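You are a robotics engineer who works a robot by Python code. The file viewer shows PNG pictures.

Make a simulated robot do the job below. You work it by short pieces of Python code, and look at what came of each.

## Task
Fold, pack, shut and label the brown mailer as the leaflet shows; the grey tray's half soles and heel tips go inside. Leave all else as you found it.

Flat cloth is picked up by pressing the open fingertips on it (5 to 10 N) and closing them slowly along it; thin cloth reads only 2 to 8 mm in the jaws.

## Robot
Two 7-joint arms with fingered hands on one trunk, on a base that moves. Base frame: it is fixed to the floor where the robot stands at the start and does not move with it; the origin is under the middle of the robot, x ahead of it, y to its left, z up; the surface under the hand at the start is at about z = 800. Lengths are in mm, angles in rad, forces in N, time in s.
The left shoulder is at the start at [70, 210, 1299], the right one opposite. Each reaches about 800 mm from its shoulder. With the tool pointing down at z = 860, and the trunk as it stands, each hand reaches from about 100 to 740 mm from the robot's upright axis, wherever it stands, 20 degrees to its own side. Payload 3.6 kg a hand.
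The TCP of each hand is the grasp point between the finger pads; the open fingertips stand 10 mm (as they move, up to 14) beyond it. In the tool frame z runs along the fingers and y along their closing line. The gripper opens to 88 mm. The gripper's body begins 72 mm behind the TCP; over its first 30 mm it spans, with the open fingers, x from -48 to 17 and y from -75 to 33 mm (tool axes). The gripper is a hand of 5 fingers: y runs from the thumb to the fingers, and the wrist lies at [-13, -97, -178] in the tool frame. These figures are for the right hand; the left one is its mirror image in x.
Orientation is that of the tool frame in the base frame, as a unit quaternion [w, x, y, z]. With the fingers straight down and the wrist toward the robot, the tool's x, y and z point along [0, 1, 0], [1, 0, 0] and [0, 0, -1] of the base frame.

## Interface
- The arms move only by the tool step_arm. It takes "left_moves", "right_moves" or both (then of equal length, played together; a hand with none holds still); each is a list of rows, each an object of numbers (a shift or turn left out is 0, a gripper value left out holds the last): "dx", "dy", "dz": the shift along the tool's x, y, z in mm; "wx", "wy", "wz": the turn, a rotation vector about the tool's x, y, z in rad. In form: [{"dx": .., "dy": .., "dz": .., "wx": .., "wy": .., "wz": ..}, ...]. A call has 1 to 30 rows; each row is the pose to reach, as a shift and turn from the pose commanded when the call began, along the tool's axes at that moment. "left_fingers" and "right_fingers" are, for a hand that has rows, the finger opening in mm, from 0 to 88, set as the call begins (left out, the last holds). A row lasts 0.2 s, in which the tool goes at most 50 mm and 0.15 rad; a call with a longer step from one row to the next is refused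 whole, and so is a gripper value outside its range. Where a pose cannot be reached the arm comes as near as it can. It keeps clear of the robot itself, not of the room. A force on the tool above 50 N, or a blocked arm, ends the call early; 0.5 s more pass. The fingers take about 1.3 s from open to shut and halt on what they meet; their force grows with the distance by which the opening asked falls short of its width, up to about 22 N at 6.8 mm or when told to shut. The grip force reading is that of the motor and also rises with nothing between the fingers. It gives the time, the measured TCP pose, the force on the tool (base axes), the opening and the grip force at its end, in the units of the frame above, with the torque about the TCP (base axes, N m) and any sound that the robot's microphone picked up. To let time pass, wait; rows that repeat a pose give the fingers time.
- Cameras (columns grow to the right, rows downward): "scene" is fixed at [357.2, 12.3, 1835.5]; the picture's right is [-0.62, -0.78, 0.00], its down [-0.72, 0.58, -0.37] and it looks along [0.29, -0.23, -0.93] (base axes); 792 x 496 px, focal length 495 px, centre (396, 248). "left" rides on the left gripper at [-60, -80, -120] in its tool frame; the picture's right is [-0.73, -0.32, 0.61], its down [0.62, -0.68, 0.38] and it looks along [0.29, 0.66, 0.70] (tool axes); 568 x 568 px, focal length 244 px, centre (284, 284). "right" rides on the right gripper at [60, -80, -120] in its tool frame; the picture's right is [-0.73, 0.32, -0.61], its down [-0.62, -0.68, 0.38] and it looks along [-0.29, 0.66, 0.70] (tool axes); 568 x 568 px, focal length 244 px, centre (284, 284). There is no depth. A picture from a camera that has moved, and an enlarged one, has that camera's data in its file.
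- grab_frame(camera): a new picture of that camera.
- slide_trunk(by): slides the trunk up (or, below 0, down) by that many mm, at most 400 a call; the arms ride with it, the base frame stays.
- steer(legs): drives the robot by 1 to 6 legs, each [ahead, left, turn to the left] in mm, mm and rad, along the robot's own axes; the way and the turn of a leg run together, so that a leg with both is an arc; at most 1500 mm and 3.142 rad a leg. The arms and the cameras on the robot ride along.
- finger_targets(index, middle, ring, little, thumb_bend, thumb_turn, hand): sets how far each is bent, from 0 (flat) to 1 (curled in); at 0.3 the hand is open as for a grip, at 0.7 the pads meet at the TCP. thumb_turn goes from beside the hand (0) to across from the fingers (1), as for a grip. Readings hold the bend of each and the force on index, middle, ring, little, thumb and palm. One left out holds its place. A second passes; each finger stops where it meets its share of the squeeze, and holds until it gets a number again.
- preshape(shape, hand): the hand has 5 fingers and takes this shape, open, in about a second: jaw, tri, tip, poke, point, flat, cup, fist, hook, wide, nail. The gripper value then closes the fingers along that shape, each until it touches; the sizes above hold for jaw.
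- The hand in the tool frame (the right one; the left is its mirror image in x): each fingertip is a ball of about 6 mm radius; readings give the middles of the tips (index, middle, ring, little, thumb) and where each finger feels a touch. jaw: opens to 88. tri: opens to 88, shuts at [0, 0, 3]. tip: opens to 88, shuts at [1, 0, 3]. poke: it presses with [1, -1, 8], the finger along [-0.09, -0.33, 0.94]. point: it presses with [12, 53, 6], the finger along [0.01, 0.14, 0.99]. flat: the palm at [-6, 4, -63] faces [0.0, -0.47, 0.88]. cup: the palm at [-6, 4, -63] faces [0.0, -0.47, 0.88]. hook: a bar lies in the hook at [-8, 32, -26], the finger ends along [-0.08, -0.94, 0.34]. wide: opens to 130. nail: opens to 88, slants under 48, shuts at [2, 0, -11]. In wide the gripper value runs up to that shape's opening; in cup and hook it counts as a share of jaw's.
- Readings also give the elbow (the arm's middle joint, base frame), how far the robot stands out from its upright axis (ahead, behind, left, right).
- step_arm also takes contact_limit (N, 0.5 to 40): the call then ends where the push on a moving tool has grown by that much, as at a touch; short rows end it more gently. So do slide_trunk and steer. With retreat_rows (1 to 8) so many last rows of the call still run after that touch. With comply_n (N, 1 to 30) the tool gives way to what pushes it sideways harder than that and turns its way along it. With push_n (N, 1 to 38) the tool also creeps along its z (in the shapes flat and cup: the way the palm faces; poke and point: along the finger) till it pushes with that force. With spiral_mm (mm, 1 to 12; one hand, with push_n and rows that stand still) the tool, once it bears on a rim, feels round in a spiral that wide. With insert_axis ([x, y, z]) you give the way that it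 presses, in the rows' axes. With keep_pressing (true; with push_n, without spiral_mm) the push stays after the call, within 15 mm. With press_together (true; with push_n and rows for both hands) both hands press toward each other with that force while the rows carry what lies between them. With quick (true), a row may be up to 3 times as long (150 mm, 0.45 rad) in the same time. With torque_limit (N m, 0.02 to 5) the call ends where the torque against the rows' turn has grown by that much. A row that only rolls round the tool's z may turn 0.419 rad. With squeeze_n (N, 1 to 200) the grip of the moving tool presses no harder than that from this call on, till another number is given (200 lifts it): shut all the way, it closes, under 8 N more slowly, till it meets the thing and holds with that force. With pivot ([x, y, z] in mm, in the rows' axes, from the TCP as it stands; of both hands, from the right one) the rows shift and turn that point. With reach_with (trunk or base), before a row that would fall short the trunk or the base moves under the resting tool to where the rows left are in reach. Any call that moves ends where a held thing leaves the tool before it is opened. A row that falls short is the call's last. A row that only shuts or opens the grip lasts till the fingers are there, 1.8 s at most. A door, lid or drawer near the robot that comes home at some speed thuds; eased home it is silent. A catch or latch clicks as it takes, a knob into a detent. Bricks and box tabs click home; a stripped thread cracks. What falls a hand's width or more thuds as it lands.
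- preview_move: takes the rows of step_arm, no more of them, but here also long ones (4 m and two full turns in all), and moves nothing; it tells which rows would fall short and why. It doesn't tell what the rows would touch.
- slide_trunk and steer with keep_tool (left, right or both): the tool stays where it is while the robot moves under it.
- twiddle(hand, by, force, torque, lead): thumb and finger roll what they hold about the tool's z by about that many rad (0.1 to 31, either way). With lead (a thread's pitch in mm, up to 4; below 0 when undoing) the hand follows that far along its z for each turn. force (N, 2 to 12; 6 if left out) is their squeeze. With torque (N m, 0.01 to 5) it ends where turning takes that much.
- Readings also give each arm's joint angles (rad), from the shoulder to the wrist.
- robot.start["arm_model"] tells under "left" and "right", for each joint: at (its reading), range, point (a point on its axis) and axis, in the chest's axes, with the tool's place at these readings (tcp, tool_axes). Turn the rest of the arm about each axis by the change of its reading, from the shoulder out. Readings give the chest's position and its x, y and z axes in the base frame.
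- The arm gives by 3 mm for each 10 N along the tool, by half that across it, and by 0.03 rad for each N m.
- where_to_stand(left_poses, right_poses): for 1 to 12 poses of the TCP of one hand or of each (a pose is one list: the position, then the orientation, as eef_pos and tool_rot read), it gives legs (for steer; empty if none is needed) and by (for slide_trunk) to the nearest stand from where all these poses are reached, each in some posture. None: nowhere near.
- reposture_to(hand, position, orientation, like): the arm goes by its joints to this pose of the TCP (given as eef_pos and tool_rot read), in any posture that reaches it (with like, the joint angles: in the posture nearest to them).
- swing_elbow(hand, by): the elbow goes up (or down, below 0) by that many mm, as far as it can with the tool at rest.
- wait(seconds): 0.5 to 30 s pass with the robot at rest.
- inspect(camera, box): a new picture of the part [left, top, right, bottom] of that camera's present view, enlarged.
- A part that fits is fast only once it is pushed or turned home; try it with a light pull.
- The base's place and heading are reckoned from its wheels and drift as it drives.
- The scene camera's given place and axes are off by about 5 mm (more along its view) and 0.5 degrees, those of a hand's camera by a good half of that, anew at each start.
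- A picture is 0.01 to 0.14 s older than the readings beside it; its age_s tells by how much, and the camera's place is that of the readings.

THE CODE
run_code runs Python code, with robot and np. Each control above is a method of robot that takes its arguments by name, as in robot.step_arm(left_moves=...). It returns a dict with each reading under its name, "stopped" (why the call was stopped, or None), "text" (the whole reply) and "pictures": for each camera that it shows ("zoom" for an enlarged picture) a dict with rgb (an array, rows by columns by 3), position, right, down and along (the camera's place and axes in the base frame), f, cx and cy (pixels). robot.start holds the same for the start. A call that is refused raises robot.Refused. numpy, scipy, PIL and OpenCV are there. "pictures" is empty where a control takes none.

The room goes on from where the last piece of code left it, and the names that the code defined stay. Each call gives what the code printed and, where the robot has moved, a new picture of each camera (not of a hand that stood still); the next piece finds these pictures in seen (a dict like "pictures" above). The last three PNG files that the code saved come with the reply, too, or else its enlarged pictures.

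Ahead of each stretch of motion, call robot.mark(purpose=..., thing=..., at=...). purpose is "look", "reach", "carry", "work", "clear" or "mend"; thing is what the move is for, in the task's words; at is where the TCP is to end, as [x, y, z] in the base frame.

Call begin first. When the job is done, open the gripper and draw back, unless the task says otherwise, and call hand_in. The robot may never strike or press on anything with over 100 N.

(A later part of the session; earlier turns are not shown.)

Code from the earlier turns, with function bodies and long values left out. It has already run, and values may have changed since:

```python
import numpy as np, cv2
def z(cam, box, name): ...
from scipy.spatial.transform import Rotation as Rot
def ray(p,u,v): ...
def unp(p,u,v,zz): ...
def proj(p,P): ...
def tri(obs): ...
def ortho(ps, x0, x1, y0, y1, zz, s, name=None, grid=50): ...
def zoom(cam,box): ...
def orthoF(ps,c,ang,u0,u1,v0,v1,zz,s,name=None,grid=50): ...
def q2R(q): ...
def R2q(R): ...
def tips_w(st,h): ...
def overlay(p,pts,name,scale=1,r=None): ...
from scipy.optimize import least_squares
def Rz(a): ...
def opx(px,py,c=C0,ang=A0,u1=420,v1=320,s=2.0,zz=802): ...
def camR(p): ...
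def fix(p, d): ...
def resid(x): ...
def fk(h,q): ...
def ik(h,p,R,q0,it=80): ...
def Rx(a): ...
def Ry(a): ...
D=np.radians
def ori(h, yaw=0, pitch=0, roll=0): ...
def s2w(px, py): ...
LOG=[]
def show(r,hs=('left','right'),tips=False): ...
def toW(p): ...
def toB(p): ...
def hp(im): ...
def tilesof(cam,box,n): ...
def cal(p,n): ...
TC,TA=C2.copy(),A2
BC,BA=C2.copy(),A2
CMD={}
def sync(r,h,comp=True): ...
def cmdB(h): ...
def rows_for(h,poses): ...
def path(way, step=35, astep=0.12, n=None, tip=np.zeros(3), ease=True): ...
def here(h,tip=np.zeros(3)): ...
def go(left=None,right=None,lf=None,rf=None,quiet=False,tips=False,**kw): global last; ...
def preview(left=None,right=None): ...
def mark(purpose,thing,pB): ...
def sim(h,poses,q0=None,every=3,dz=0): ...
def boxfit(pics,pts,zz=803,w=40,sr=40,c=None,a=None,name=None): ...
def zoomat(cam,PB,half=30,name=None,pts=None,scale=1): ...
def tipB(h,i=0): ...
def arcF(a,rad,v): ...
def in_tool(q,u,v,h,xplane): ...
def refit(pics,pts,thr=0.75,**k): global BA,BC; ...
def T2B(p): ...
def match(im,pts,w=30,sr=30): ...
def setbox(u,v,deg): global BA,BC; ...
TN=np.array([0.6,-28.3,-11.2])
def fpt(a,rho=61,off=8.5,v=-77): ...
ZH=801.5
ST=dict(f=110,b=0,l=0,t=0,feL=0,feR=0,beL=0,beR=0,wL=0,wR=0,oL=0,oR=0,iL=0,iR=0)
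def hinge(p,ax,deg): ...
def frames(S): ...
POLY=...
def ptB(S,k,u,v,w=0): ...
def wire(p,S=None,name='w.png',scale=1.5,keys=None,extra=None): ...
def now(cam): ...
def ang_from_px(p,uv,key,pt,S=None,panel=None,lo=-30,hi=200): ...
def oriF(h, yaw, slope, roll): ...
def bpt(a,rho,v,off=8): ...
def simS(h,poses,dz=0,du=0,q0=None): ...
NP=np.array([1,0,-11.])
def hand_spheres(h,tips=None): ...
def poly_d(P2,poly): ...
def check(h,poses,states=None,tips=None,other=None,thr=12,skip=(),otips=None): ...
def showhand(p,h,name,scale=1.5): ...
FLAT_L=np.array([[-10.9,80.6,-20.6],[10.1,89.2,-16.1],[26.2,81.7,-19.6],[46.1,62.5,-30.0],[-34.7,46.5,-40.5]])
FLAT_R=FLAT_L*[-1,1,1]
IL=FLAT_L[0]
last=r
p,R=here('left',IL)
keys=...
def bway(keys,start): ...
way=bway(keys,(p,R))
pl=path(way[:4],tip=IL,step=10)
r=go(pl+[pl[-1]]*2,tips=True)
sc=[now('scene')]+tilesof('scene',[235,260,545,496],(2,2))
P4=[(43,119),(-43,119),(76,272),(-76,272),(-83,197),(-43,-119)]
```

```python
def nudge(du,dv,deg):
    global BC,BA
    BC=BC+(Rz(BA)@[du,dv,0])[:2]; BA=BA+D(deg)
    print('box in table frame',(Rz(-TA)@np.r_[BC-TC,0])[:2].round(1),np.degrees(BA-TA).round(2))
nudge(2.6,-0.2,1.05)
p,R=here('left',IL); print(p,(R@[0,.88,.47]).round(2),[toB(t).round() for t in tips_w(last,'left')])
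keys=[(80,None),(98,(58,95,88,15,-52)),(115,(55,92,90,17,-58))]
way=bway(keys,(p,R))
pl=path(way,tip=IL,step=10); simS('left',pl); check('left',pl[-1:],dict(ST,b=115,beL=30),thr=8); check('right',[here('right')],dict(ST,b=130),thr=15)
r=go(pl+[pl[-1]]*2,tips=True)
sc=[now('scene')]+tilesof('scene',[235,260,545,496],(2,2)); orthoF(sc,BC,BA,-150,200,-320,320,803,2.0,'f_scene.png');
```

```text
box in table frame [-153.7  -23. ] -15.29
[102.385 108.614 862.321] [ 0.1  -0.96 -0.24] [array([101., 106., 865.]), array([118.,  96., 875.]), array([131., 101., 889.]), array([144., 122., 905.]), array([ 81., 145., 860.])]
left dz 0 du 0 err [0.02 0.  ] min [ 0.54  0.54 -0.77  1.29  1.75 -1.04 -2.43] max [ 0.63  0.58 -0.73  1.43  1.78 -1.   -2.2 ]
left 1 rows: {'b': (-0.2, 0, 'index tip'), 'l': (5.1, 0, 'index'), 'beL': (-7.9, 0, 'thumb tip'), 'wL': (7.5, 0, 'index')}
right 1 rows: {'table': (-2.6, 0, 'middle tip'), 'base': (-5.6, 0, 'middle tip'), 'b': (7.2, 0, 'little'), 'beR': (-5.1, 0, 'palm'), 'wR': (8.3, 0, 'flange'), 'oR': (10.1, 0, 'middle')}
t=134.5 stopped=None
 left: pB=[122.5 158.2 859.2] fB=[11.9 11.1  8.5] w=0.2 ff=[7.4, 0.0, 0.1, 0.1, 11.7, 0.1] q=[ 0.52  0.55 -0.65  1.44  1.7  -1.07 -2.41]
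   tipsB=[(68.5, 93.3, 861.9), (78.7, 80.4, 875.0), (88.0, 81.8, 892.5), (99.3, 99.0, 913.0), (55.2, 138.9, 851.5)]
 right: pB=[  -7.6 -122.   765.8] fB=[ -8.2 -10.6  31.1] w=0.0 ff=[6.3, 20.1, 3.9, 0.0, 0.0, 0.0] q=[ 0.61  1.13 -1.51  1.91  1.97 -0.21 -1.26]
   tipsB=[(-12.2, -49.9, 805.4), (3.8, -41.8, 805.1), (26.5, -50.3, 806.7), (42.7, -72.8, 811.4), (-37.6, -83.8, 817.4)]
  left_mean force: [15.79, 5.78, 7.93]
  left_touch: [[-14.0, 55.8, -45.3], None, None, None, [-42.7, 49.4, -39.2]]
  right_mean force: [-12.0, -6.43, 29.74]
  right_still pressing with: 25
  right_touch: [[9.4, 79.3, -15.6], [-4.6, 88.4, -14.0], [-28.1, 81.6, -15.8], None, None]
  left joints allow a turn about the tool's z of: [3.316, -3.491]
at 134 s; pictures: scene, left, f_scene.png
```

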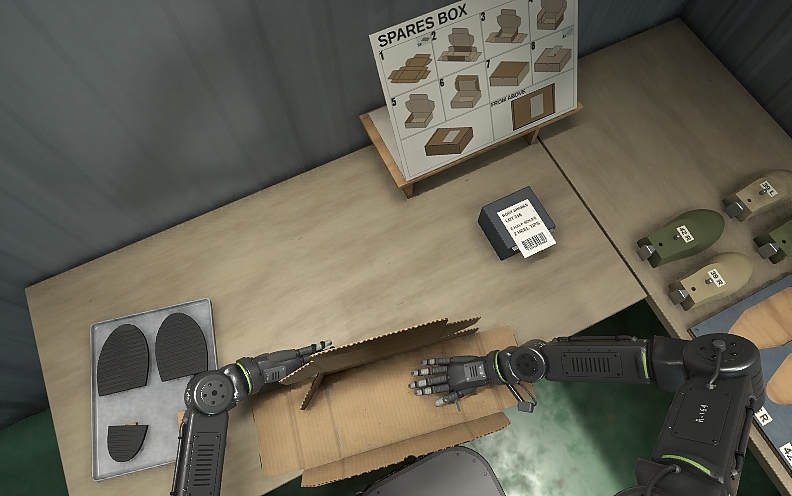

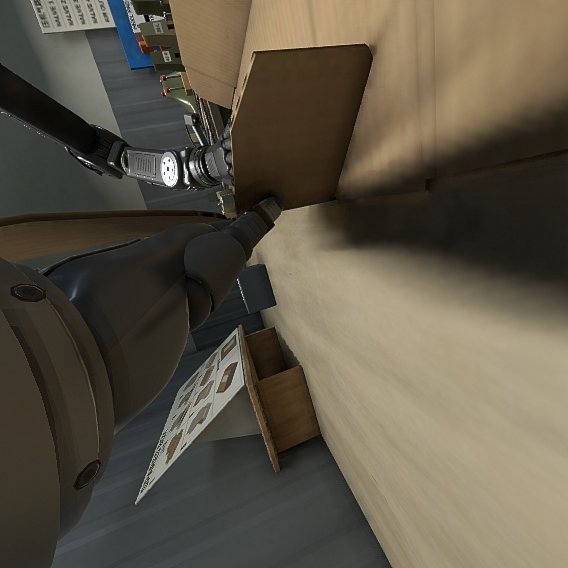

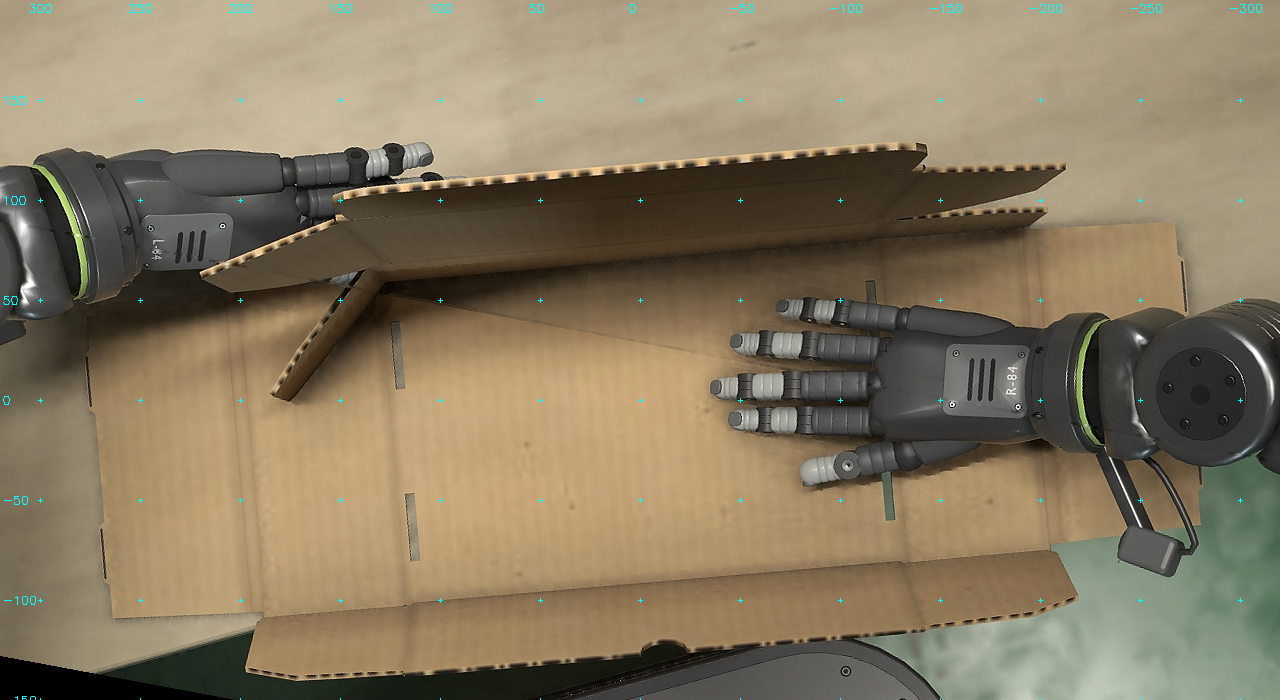

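```python
nudge(-8.5,-3,4.9)
sync(last,'left')
p,R=here('left',IL); print(p)
way=[(p,R),(bpt(85,58,105,12),oriF('left',86,15,-52)),(bpt(62,58,130,14),oriF('left',82,15,-45)),(bpt(48,55,168,16),oriF('left',80,15,-40))]
pl=path(way,tip=IL,step=12); simS('left',pl); check('left',pl[-1:],dict(ST,b=55,beL=28),thr=12)
mark('clear','brown mailer, back wall',pl[-1][0])
r=go(pl,tips=True)
sc=[now('scene')]+tilesof('scene',[235,240,545,496],(2,2)); orthoF(sc,BC,BA,-150,420,-320,320,803,2.0,'f_scene.png');
```

```text
box in table frame [-162.7  -23.7] -10.39
[ 85.041  90.034 861.12 ]
left dz 0 du 0 err [0.02 0.  ] min [ 0.5   0.58 -0.7   1.18  1.7  -1.01 -2.37] max [ 0.57  0.61 -0.66  1.46  1.76 -0.93 -2.16]
left 1 rows: {}
t=138.4 stopped=None
 left: pB=[159.3 242.9 806.9] fB=[-0.1 -0.5  0.8] w=80.5 ff=[0.1, 0.0, 0.0, 0.0, 0.0, 0.1] q=[ 0.54  0.58 -0.61  1.19  1.72 -1.01 -2.19]
   tipsB=[(128.4, 166.7, 825.9), (144.9, 158.2, 835.8), (157.7, 163.7, 850.0), (168.7, 185.2, 866.1), (102.7, 203.6, 821.2)]
 right: pB=[  -9.8 -119.1  765.5] fB=[-7.9 -4.6 29.6] w=80.7 ff=[2.7, 21.0, 5.7, 0.0, 0.0, 0.0] q=[ 0.62  1.13 -1.53  1.91  1.97 -0.2  -1.26]
   tipsB=[(-7.7, -46.1, 807.2), (12.4, -40.8, 805.7), (30.0, -50.2, 806.1), (44.4, -73.9, 810.9), (-36.6, -78.3, 816.9)]
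  right_still pressing with: 25
  right_touch: [[10.3, 78.9, -17.8], [-8.7, 88.2, -14.1], [-28.1, 81.2, -17.0], None, None]
  left joints allow a turn about the tool's z of: [3.665, -3.491]
at 138 s; pictures: scene, right, left, f_scene.png
```

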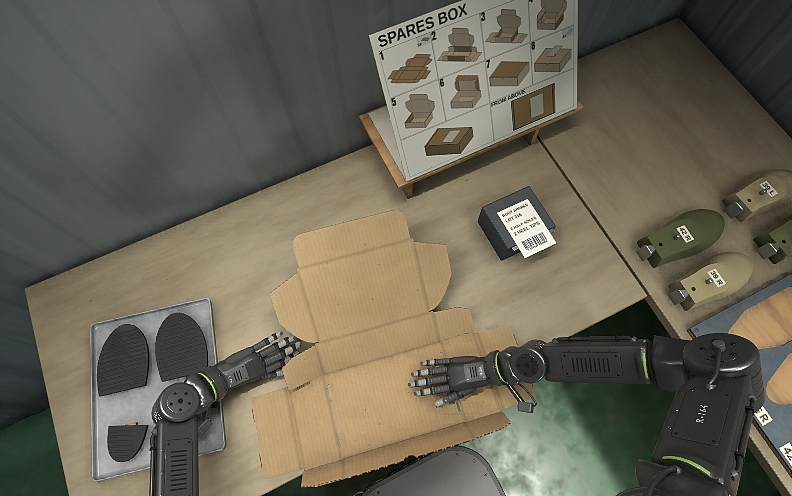

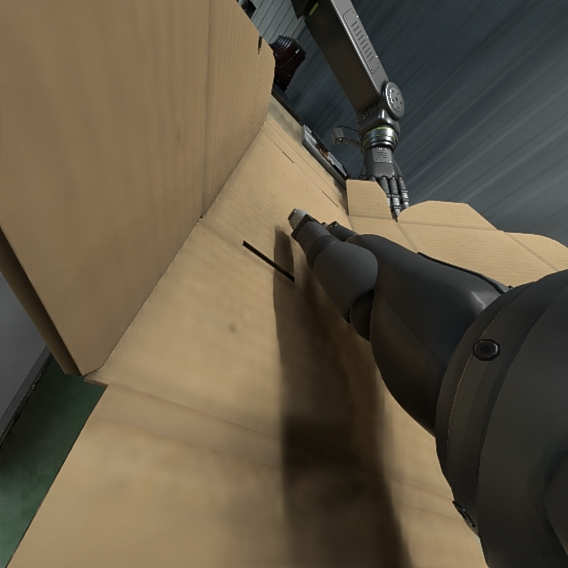

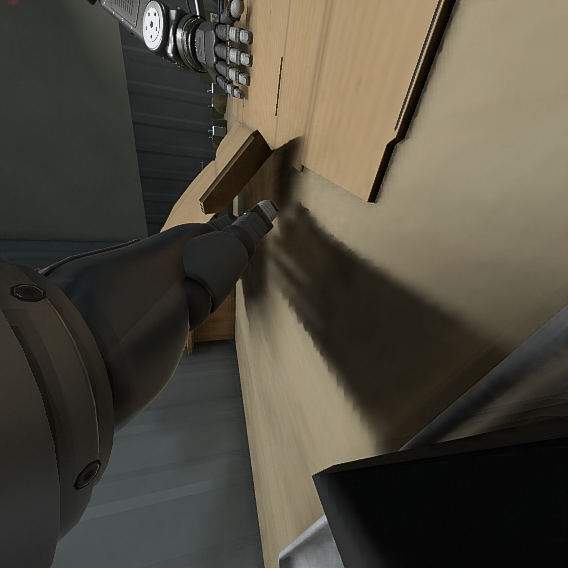

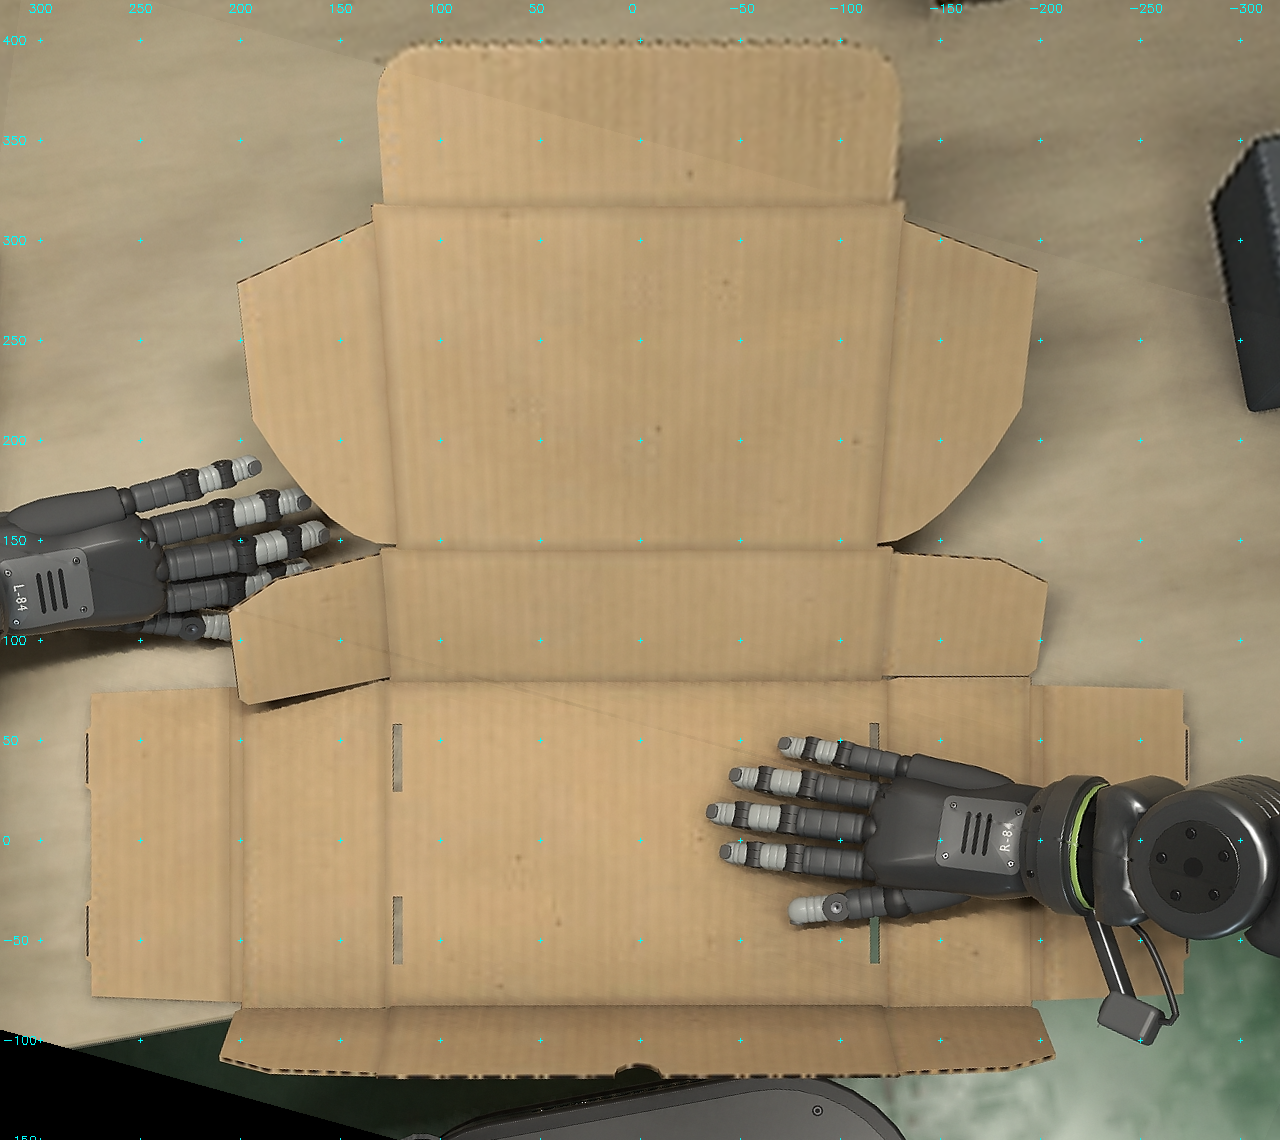

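```python
def fitS(obs,keys,pose=True,verbose=True):
    # obs: (picture, (px,py), panel, (u,v))
    global BC,BA
    def res(x):
        S=dict(ST); 
        for k,a in zip(keys,x[3:]): S[k]=a
        F=frames(S); r=[]
        for p,uv,pan,pt in obs:
            X=(F[pan]@np.array([pt[0],pt[1],ZH+(pt[2] if len(pt)>2 else 0),1]))[:3]
            X=toW(Rz(D(x[2]))@X+[x[0],x[1],0]); dist=(X-p['position'])@p['along']
            r+=list((proj(p,X)-np.array(uv))*dist/p['f'])
        r+=list(x[:3]*(1e-3 if pose else 1e3))
        return np.array(r)
    s=least_squares(res,np.r_[0,0,0,[ST[k] for k in keys]].astype(float))
    for k,a in zip(keys,s.x[3:]): ST[k]=round(float(a),1)
    if pose: nudge(*s.x[:3])
    print({k:ST[k] for k in keys},'res mm',np.linalg.norm(s.fun[:-3].reshape(-1,2),axis=1).round(1))
def opix(px,py,u1,v1=320,s=2.0,zz=803,pic=None):
    pic=sc[0] if pic is None else pic
    return (pic,proj(pic,toW([u1-py/s,v1-px/s,zz])))
ST.update(b=33,beL=23,wL=5,l=0)
O=lambda px,py,pan,pt:(*opix(px,py,420),pan,pt)
fitS([O(397,757.5,'base',(43.2,119.2,1.5)),O(397.5,930,'base',(-43.2,119.2,1.5)),O(875,963,'base',(-60,-119.2,1.5)),O(874.5,723,'base',(60,-119.2,1.5)),
 O(381,548,'b',(152.2,122.7)),O(891,547,'b',(152.2,-122.7)),O(373,205,'l',(311.7,115)),O(904,202,'l',(311.7,-115)),O(229,611,'beL',(134.5,199.5)),O(240,699,'beL',(88,199.5)),O(1047,581,'beR',(134.5,-199.5)),
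 O(238,283,'wL',(283.5,176)),O(1037,271,'wR',(283.5,-176)),O(220,1059,'feL',(-134.5,199.5)),O(1055,1056,'feR',(-134.5,-199.5))],['b','l','beL','wL','wR','beR','f'])
wire(now('left'),name='w1.png'); wire(now('right'),name='w2.png')
```

```text
box in table frame [-163.9  -21.4] -10.24
{'b': 36.1, 'l': 1.2, 'beL': 24.1, 'wL': 15.3, 'wR': 2.8, 'beR': 0.0, 'f': 62.2} res mm [0.2 0.2 0.2 0.2 0.2 0.3 0.3 0.7 0.2 0.  0.  0.3 0.1 0.2 0.2]
at 138 s; pictures: w1.png, w2.png
```

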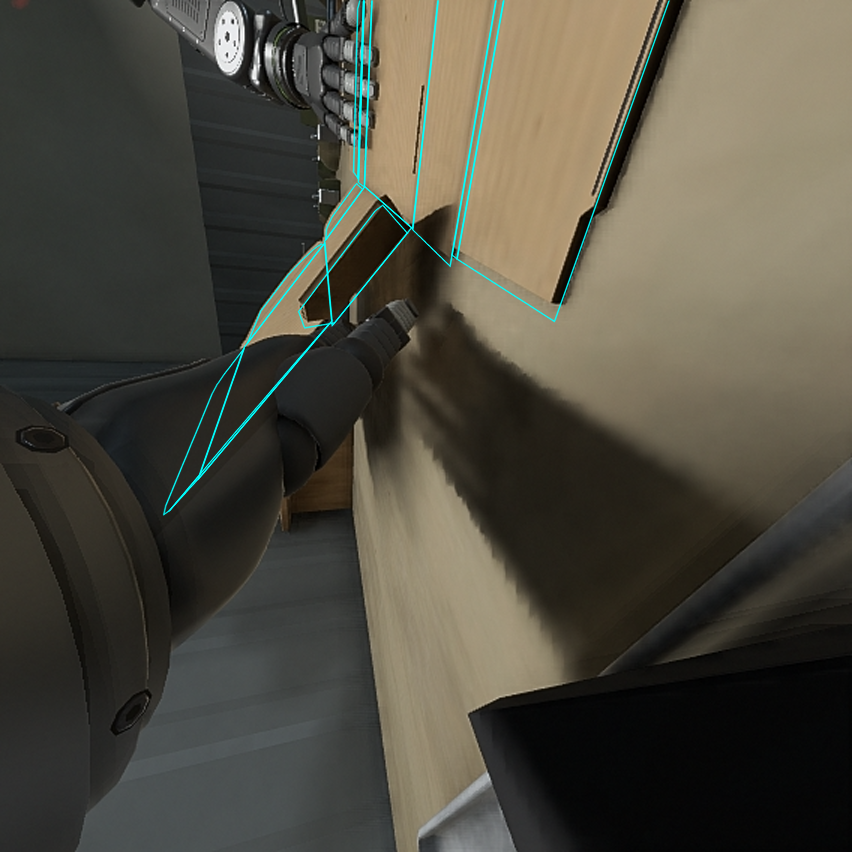

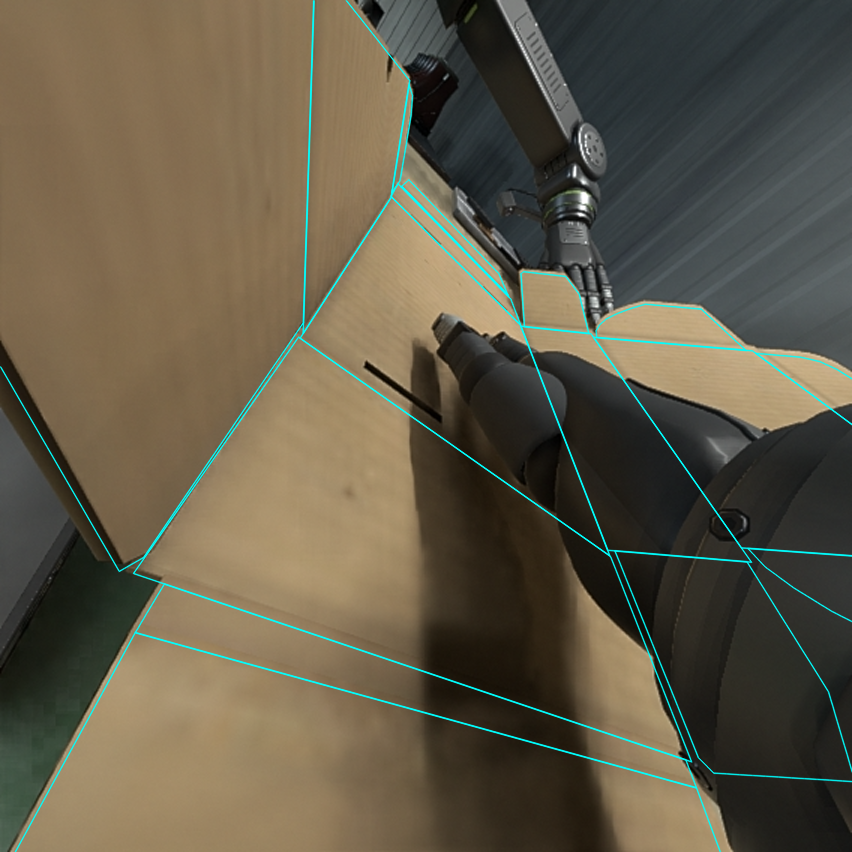

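```python
ML=FLAT_L[1]
def ear_way(wall,s,h,es,d=52,off=8,S=None):
    S=ST if S is None else S; t=1 if wall=='b' else -1; out=[]
    for e in es:
        e=D(e); out.append(ptB(S,wall,t*(81.5+h),s*(122.7+d*np.cos(e)+off*np.sin(e)),d*np.sin(e)-off*np.cos(e)))
    return out
RW=Ry(D(-36))@oriF('left',88,18,0)
p,R=here('left',ML)
es=[24,55,90,120,145,165]
pts=ear_way('b',1,45,es,d=50); pts[-1]=ptB(ST,'b',126.5,72,15)
way=[(p,R)]+[(x,RW) for x in pts]
for e,w in zip([24]+es,way):
    print(e,w[0].round(),end=' '); check('left',[(w[0]-w[1]@ML,w[1])],dict(ST,beL=e),thr=8)
pl=path(way,tip=ML,step=14); simS('left',pl)
```

```text
24 [150. 156. 842.] left 1 rows: {}
24 [110. 172. 839.] left 1 rows: {'beL': (-2.6, 0, 'middle')}
55 [ 96. 158. 857.] left 1 rows: {'beL': (0.4, 0, 'middle tip')}
90 [ 88. 131. 868.] left 1 rows: {'beL': (0.9, 0, 'middle tip')}
120 [ 90. 105. 866.] left 1 rows: {'beL': (1.1, 0, 'middle tip')}
145 [ 97.  86. 856.] left 1 rows: {'beL': (1.2, 0, 'middle tip')}
165 [109.  72. 840.] left 1 rows: {'b': (7.9, 0, 'middle tip'), 'beL': (-5.6, 0, 'middle tip')}
left dz 0 du 0 err [0.02 0.  ] min [ 0.36  0.61 -0.75  1.19  1.58 -1.02 -2.18] max [ 0.55  0.76 -0.58  1.63  1.78 -0.79 -1.81]
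at 138 s; pictures: none, as the robot has not moved
```

```python
mark('work','brown mailer, left back ear',pl[-1][0])
r=go(pl+[pl[-1]]*2,tips=True)
ST['beL']=160
wire(now('right'),name='w2.png',keys=['b','beL','base'])
```

```text
t=142.4 stopped=None
 left: pB=[113.7 155.9 800.1] fB=[-0.6  0.1  0.3] w=80.5 ff=[0.0, 0.7, 0.1, 0.0, 0.1, 0.1] q=[ 0.38  0.6  -0.7   1.54  1.54 -0.79 -1.85]
   tipsB=[(87.8, 79.0, 823.5), (104.7, 71.1, 832.8), (118.3, 78.6, 846.3), (128.8, 101.3, 861.1), (60.0, 114.3, 818.5)]
 right: pB=[  -8.2 -119.8  764.9] fB=[-7.4 -5.3 29.5] w=0.2 ff=[3.4, 19.5, 5.9, 0.0, 0.0, 0.0] q=[ 0.63  1.12 -1.53  1.91  1.96 -0.2  -1.26]
   tipsB=[(-6.5, -46.8, 806.5), (13.9, -39.9, 806.6), (30.5, -50.8, 806.1), (45.5, -74.5, 810.8), (-35.5, -79.0, 816.0)]
  left_mean force: [0.15, 0.24, 0.4]
  left_touch: [None, [8.3, 90.4, -12.9], None, None, None]
  right_mean force: [-8.5, -1.58, 28.83]
  right_still pressing with: 25
  right_touch: [[9.7, 80.6, -17.8], [-9.1, 89.3, -15.1], [-26.6, 80.5, -16.7], None, None]
  left joints allow a turn about the tool's z of: [3.491, -1.571]
at 142 s; pictures: scene, right, left, w2.png
```

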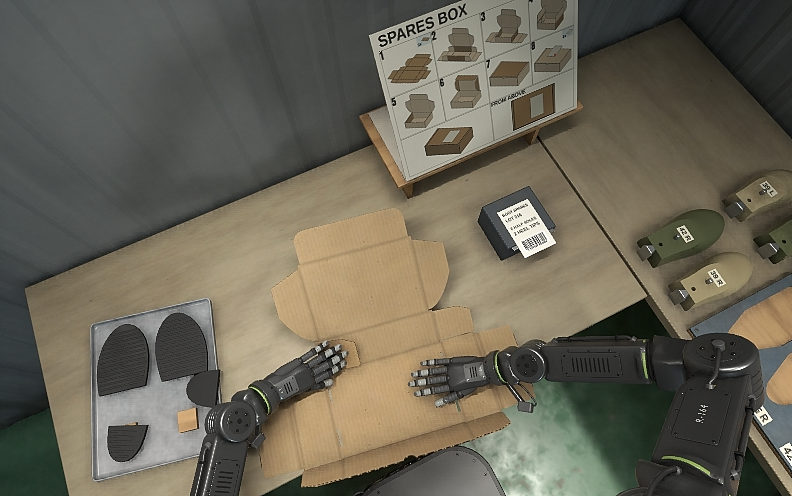

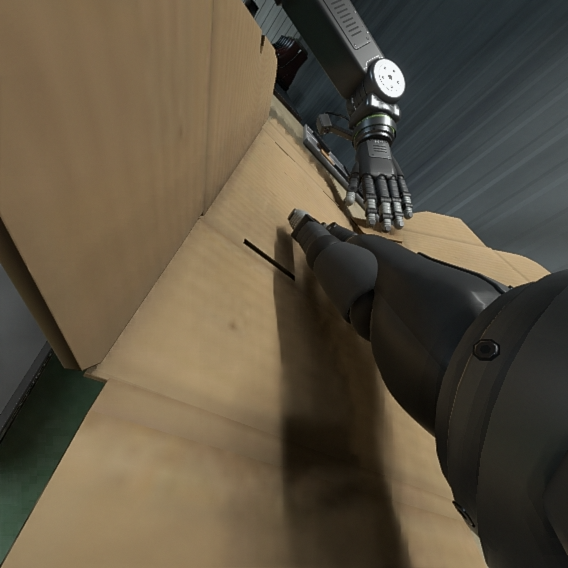

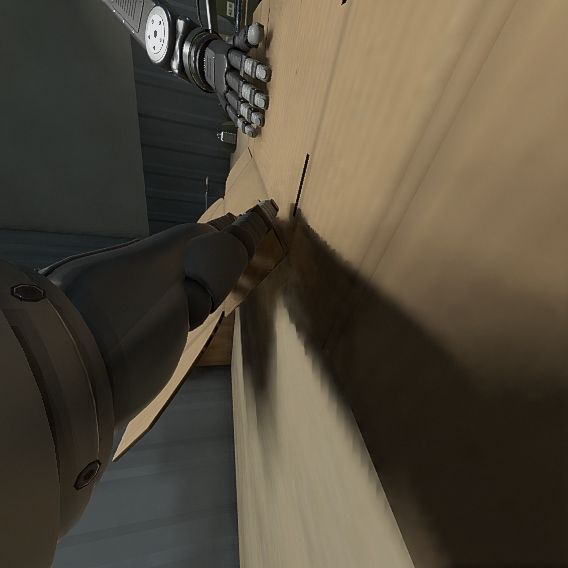

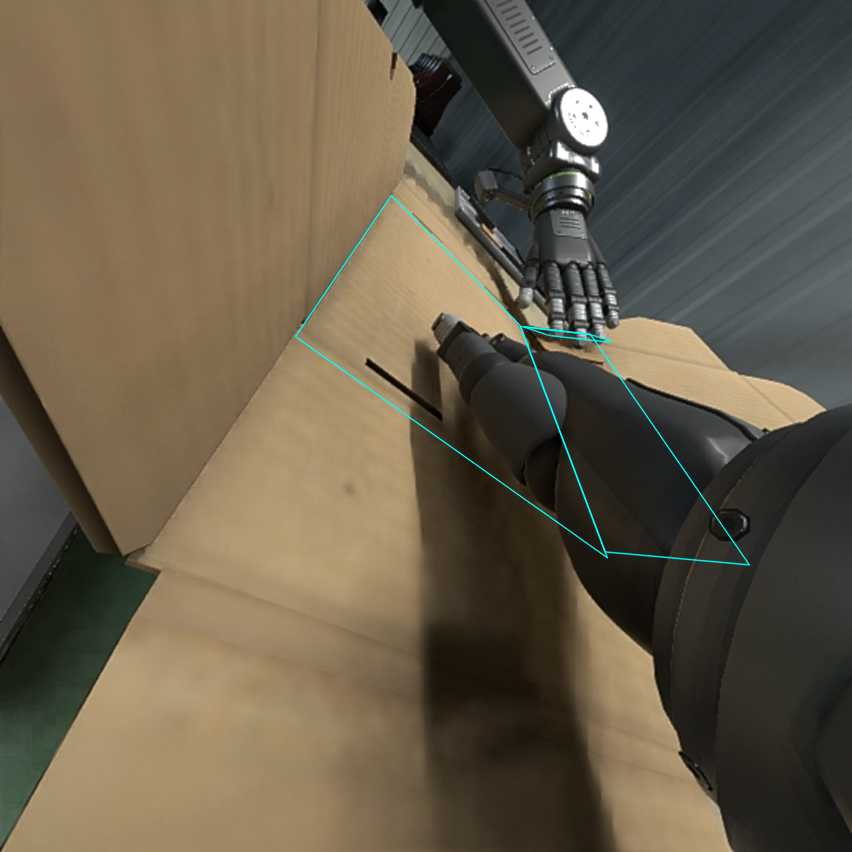

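```python
print(last['text'])
pS=now('scene'); pL=now('left'); pR=now('right')
wire(pS,name='s.png',scale=1.6); wire(pL,name='l.png'); wire(pR,name='r.png')
```

```text
t: 142.4
left_eef_pos: [603.2, 73.0, 800.1]
left_tool_rot: [0.146, 0.926, -0.191, 0.291]
left_ft_force: [-0.5, 0.3, 0.3]
left_mean force: [0.15, 0.24, 0.4]
left_ft_torque: [-0.08, 0.05, -0.04]
left_width: 80.5
left_finger_force: 0.0
left_shape: flat
left_bend: [0.0, 0.0, 0.0, 0.0, 0.7, 0.0]
left_finger forces: [0.0, 0.7, 0.1, 0.0, 0.1, 0.1]
left_fingertips: [[-10.1, 81.2, -20.9], [8.7, 89.3, -16.9], [27.9, 83.2, -20.8], [46.1, 62.5, -30.0], [-33.9, 47.5, -39.4]]
left_touch: [-, [8.3, 90.4, -12.9], -, -, -]
left_joint angles: [0.38, 0.604, -0.703, 1.536, 1.539, -0.792, -1.847]
left_elbow: [347.7, 404.5, 977.6]
right_eef_pos: [385.0, -135.0, 764.9]
right_tool_rot: [0.034, 0.269, 0.954, 0.13]
right_ft_force: [-8.9, -2.1, 29.5]
right_mean force: [-8.5, -1.58, 28.83]
right_still pressing with: 25
right_ft_torque: [1.82, -1.79, 0.51]
right_width: 0.2
right_finger_force: 0.1
right_shape: flat
right_bend: [0.0, 0.0, 0.0, 0.0, 0.7, 0.0]
right_finger forces: [3.4, 19.5, 5.9, 0.0, 0.0, 0.0]
right_fingertips: [[9.9, 80.8, -20.8], [-9.2, 90.5, -18.3], [-27.3, 82.5, -20.1], [-45.8, 63.4, -30.3], [33.6, 48.3, -39.5]]
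right_touch: [[9.7, 80.6, -17.8], [-9.1, 89.3, -15.1], [-26.6, 80.5, -16.7], -, -]
right_joint angles: [0.63, 1.124, -1.534, 1.908, 1.965, -0.202, -1.26]
right_elbow: [145.0, -412.7, 1087.9]
left joints allow a turn about the tool's z of: [3.491, -1.571]
trunk travel left (down, up): [-751.0, 189.0]
robot x, y, heading: [88.1, 82.8, -0.209]
stands out: [522.0, 267.0, 447.0, 541.0]
chest position: [82.8, 83.5, 1213.9]
chest axes: [[0.9779, -0.2089, 0.0019], [0.2089, 0.9779, 0.0003], [-0.0019, 0.0001, 1.0]]
at 142 s; pictures: s.png, l.png, r.png
```

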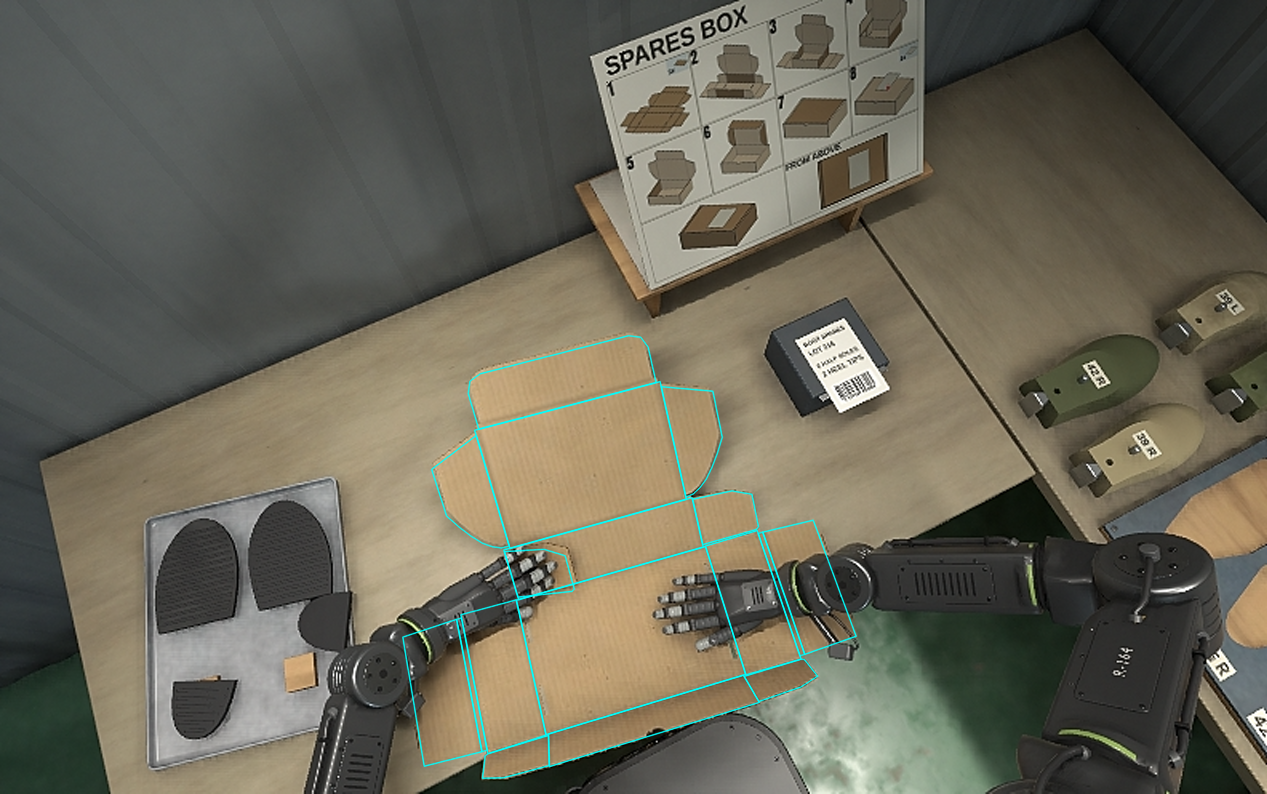

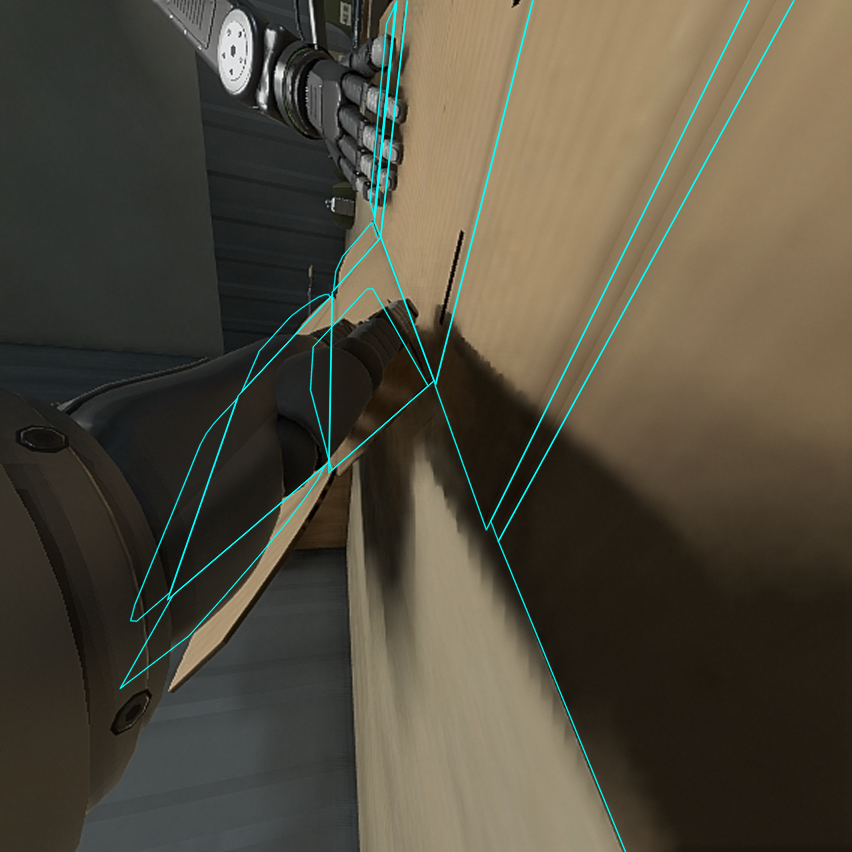

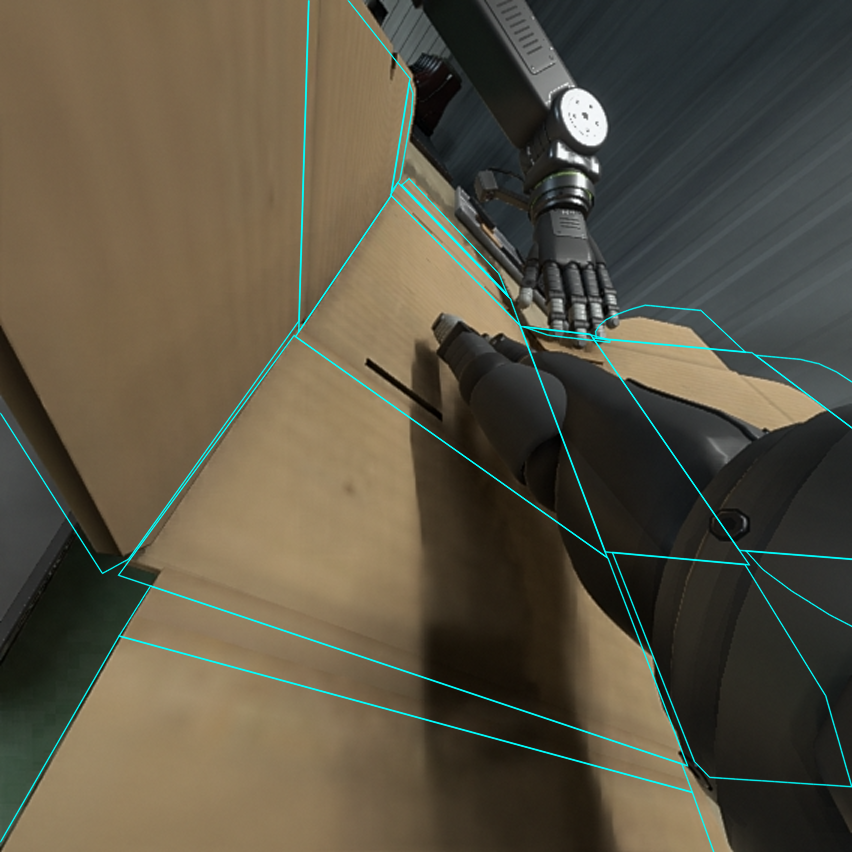

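```python
print(FLAT_L,FLAT_R,NP,TN)
am=robot.start['arm_model']
print({h:[ (j['range']) for j in (am[h]['joints'] if 'joints' in am[h] else am[h])] if False else am[h] for h in ['left']})
q=zoomat('scene',[100,90,830],45); wire(q,name='s.png',scale=1.2,keys=['b','beL','wL'])
```

```text
[[-10.9  80.6 -20.6]
 [ 10.1  89.2 -16.1]
 [ 26.2  81.7 -19.6]
 [ 46.1  62.5 -30. ]
 [-34.7  46.5 -40.5]] [[ 10.9  80.6 -20.6]
 [-10.1  89.2 -16.1]
 [-26.2  81.7 -19.6]
 [-46.1  62.5 -30. ]
 [ 34.7  46.5 -40.5]] [  1.   0. -11.] [  0.6 -28.3 -11.2]
{'left': {'at': [-0.13561, 0.2351, -0.19548, 2.21482, 0.02566, -1.40604, 0.29932], 'range': [[-1.15192, 2.96706], [-0.40143, 2.56563], [-2.56563, 2.56563], [0.03491, 2.51327], [-2.86234, 2.86234], [-1.41372, 1.41372], [-3.00197, 3.00197]], 'point': [[67.9, 143.0, 0.2], [67.9, 210.9, 0.1], [56.0, 232.3, -88.6], [56.2, 276.8, -300.7], [149.3, 251.8, -285.3], [317.8, 194.2, -198.5], [351.0, 194.2, -242.4]], 'axis': [[0.0, -1.0, 0.0005], [0.991, -0.0001, -0.1336], [0.1299, -0.2325, 0.9639], [-0.2229, -0.9541, -0.2001], [-0.8506, 0.2907, -0.4382], [-0.2351, -0.9556, -0.1775], [-0.6035, 0.0004, 0.7973]], 'slides': [False, False, False, False, False, False, False], 'tcp': [415.0, 181.5, -376.2], 'tool_axes': [[0.0, 1.0, -0.0005], [1.0, 0.0, 0.0022], [0.0022, -0.0005, -1.0]]}}
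at 142 s; pictures: s.png
```

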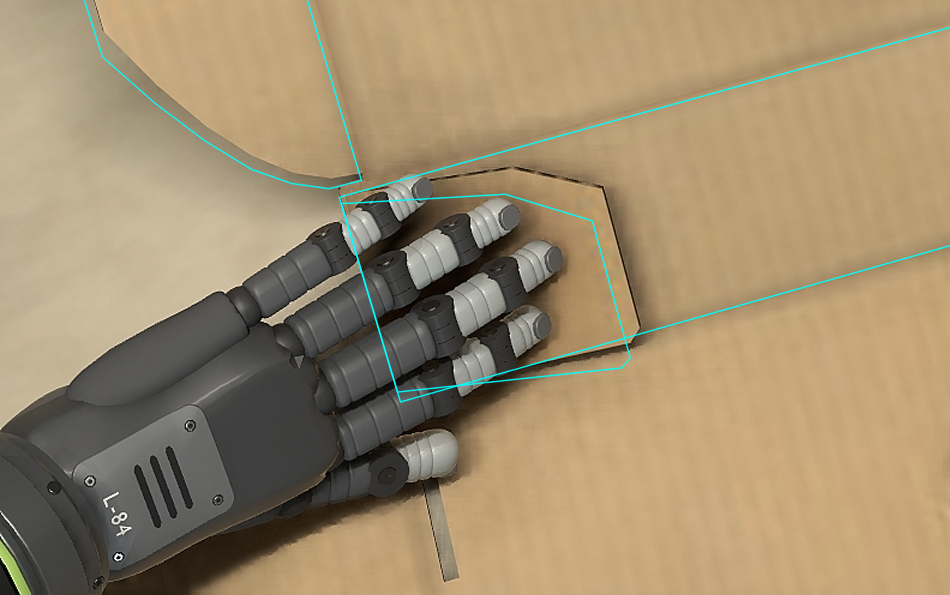

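```python
def clear(h,pose,states,tips=None,skip=('base',)):
    nm,C,Rr=hand_spheres(h,tips); p,R=pose; X=p+C@R.T; res={}
    for S in states:
        F=frames(S)
        for key,poly in POLY.items():
            if key in skip: continue
            Y=(np.c_[X,np.ones(len(X))]@np.linalg.inv(F[key]).T)[:,:3]
            d=np.hypot(poly_d(Y[:,:2],poly),Y[:,2]-ZH)-1.5-Rr; i=np.argmin(d)
            if key not in res or d[i]<res[key][0]: res[key]=(round(float(d[i]),1),nm[i])
    return res
def SS(**k):
    S=dict(ST); S.update(k); return S
sync(last,'right')
print([tipB('right',i).round(1) for i in range(5)])
sf=[SS(f=a,beL=81) for a in range(60,181,10)]; sb=[SS(f=82,b=a,beL=100) for a in (60,80,92)]
for yaw in (70,80,90):
  for slope in (17,25,32):
    for um in (30,38,46):
        R=oriF('right',yaw,slope,0); p=np.array([um,-15,809])-R@FLAT_R[1]
        a=clear('right',(p,R),sf,FLAT_R); b=clear('right',(p,R),sb,FLAT_R)
        print(yaw,slope,um,'front',min(a['f'],a['feR']),'back',min(b['b'],b['beR'],b['l'],b['wR']))
```

```text
[array([ -6.5, -46.8, 806.5]), array([ 13.9, -39.9, 806.6]), array([ 30.5, -50.8, 806.1]), array([ 45.5, -74.5, 810.8]), array([-35.5, -79. , 816. ])]
70 17 30 front (-12.8, 'thumb') back (19.2, 'little tip')
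70 17 38 front (-8.9, 'thumb') back (11.2, 'little tip')
70 17 46 front (-7.4, 'thumb') back (3.2, 'little tip')
70 25 30 front (-7.5, 'thumb') back (18.5, 'little tip')
70 25 38 front (-7.0, 'thumb') back (10.5, 'little tip')
70 25 46 front (-3.6, 'thumb') back (2.5, 'little tip')
70 32 30 front (-9.3, 'thumb') back (17.8, 'little tip')
70 32 38 front (-6.2, 'thumb tip') back (9.8, 'little tip')
70 32 46 front (1.7, 'thumb tip') back (1.8, 'little tip')
80 17 30 front (-9.7, 'thumb') back (12.7, 'little tip')
80 17 38 front (-7.2, 'thumb tip') back (4.7, 'little tip')
80 17 46 front (-0.3, 'thumb') back (-3.3, 'little tip')
80 25 30 front (-7.2, 'thumb') back (12.3, 'little tip')
80 25 38 front (-3.2, 'thumb') back (4.3, 'little tip')
80 25 46 front (2.3, 'thumb tip') back (-3.7, 'little tip')
80 32 30 front (-8.5, 'thumb tip') back (11.9, 'little tip')
80 32 38 front (-1.4, 'thumb tip') back (3.9, 'little tip')
80 32 46 front (5.9, 'thumb tip') back (-4.1, 'little tip')
90 17 30 front (-7.5, 'thumb tip') back (6.7, 'little')
90 17 38 front (-0.2, 'thumb tip') back (-1.3, 'little')
90 17 46 front (7.8, 'thumb tip') back (-8.7, 'little')
90 25 30 front (-3.1, 'thumb tip') back (-1.6, 'wrist')
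90 25 38 front (1.4, 'thumb tip') back (-9.0, 'wrist')
90 25 46 front (8.6, 'thumb tip') back (-16.0, 'wrist')
90 32 30 front (-3.0, 'thumb tip') back (-12.1, 'wrist')
90 32 38 front (4.9, 'thumb tip') back (-19.5, 'wrist')
90 32 46 front (10.9, 'thumb tip') back (-26.4, 'wrist')
at 142 s; pictures: none, as the robot has not moved
```

```python
print(here('left',ML)[0].round(1))
RW=cmdB('left')[1]
Sb=SS(b=34)
es=[150,125,100,75,60]
pts=ear_way('b',1,36,es,d=52,off=8,S=Sb)
print([p.round() for p in pts])
R1=oriF('left',88,25,0)
way=[here('left',ML)]+[(p,RW) for p in pts[:-1]]+[(np.array([55,175,895.]),Ry(-D(20))@oriF('left',88,20,0)),(np.array([0,140,935.]),oriF('left',85,28,0))]
PL=path(way,step=30,tip=ML)
check('left',PL,states=SS(b=34,beL=81),skip=('beL',))
check('left',PL[len(PL)//2+1:],states=SS(b=34,beL=81))
sim('left',PL); print(PL[-1][0])
```

```text
[109.   72.  840.1]
[array([ 93.,  82., 849.]), array([ 85.,  99., 861.]), array([ 82., 122., 865.]), array([ 84., 144., 862.]), array([ 88., 156., 856.])]
left 11 rows: {}
left 5 rows: {}
0 [ 0.38  0.67 -0.71  1.6   1.57 -0.81 -1.82] 0.0 0.0 elb [-261.  379.  988.] wr [ 16. 292. 947.]
3 [ 0.35  0.77 -0.6   1.58  1.73 -0.89 -1.95] 0.0 0.0 elb [-279.  404. 1005.] wr [  6. 355. 961.]
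6 [ 0.55  1.01 -0.81  1.7   1.83 -1.01 -1.59] 0.0 0.0 elb [-277.  451. 1070.] wr [   3.  380. 1027.]
9 [ 0.87  1.14 -1.15  1.92  1.82 -1.05 -1.15] 0.0 0.0 elb [-269.  472. 1126.] wr [ -10.  343. 1084.]
10 [ 0.98  1.15 -1.25  1.98  1.81 -1.07 -1.02] 0.0 0.0 elb [-263.  474. 1138.] wr [ -14.  326. 1097.]
[-17.833 227.952 918.744]
at 142 s; pictures: none, as the robot has not moved
```

```python
print(cmdB('left')[0].round(1), toB(last['left_eef_pos']).round(1), tipB('left',1).round(1), ML)
print(np.degrees(Rot.from_matrix(CMD['left'][1].T@q2R(last['left_tool_rot'])).as_rotvec()).round(2))
print(LOG[-1][:600])
```

```text
[117.  156.6 807. ] [113.7 155.9 800.1] [104.7  71.1 832.8] [ 10.1  89.2 -16.1]
[ 0.43  0.59 -0.3 ]
t: 142.4
left_eef_pos: [603.2, 73.0, 800.1]
left_tool_rot: [0.146, 0.926, -0.191, 0.291]
left_ft_force: [-0.5, 0.3, 0.3]
left_mean force: [0.15, 0.24, 0.4]
left_ft_torque: [-0.08, 0.05, -0.04]
left_width: 80.5
left_finger_force: 0.0
left_shape: flat
left_bend: [0.0, 0.0, 0.0, 0.0, 0.7, 0.0]
left_finger forces: [0.0, 0.7, 0.1, 0.0, 0.1, 0.1]
left_fingertips: [[-10.1, 81.2, -20.9], [8.7, 89.3, -16.9], [27.9, 83.2, -20.8], [46.1, 62.5, -30.0], [-33.9, 47.5, -39.4]]
left_touch: [-, [8.3, 90.4, -12.9], -, -, -]
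left_joint angles: [0.38, 0.604, -0.703, 1.536, 1.539, -0.792, -1.847]
left_elbow: [347.
at 142 s; pictures: none, as the robot has not moved
```

```python
sync(last,'left')
way[0]=here('left',ML)
PL=path(way,step=30,tip=ML)
mark('clear','left back ear of the mailer',PL[-1][0])
r=go(left=PL); print('cmd',cmdB('left')[0].round(1))
ST['beL']=81
qS=zoomat('scene',[80,110,850],45); wire(qS,name='s.png',scale=1.2,keys=['b','beL','wL','base'])
pR=now('right'); pL=now('left')
qR=zoomat('right',[80,120,850],60); wire(qR,name='r.png',scale=1.2,keys=['b','beL','wL','base'])
wire(pL,name='l.png',keys=['b','beL','wL','base'])
```

```text
t=145.2 stopped=None
 left: pB=[-16.3 225.2 918.9] fB=[-0.7 -1.3  0.1] w=80.5 ff=[0.0, 0.1, 0.0, 0.0, 0.1, 0.0] q=[ 0.63  1.05 -0.82  2.    1.67 -1.25 -0.98]
 right: pB=[  -7.2 -120.8  764.9] fB=[-6.3 -6.6 28.4] w=0.2 ff=[5.5, 18.5, 4.6, 0.1, 0.0, 0.0] q=[ 0.64  1.13 -1.55  1.92  1.95 -0.2  -1.24]
  right_still pressing with: 25
  right_touch: [[10.4, 80.4, -16.8], [-9.4, 88.4, -13.6], [-27.1, 81.2, -16.6], None, None]
  left joints allow a turn about the tool's z of: [2.618, -1.571]
cmd [-17.8 228.  918.7]
at 145 s; pictures: scene, left, s.png, r.png, l.png
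```

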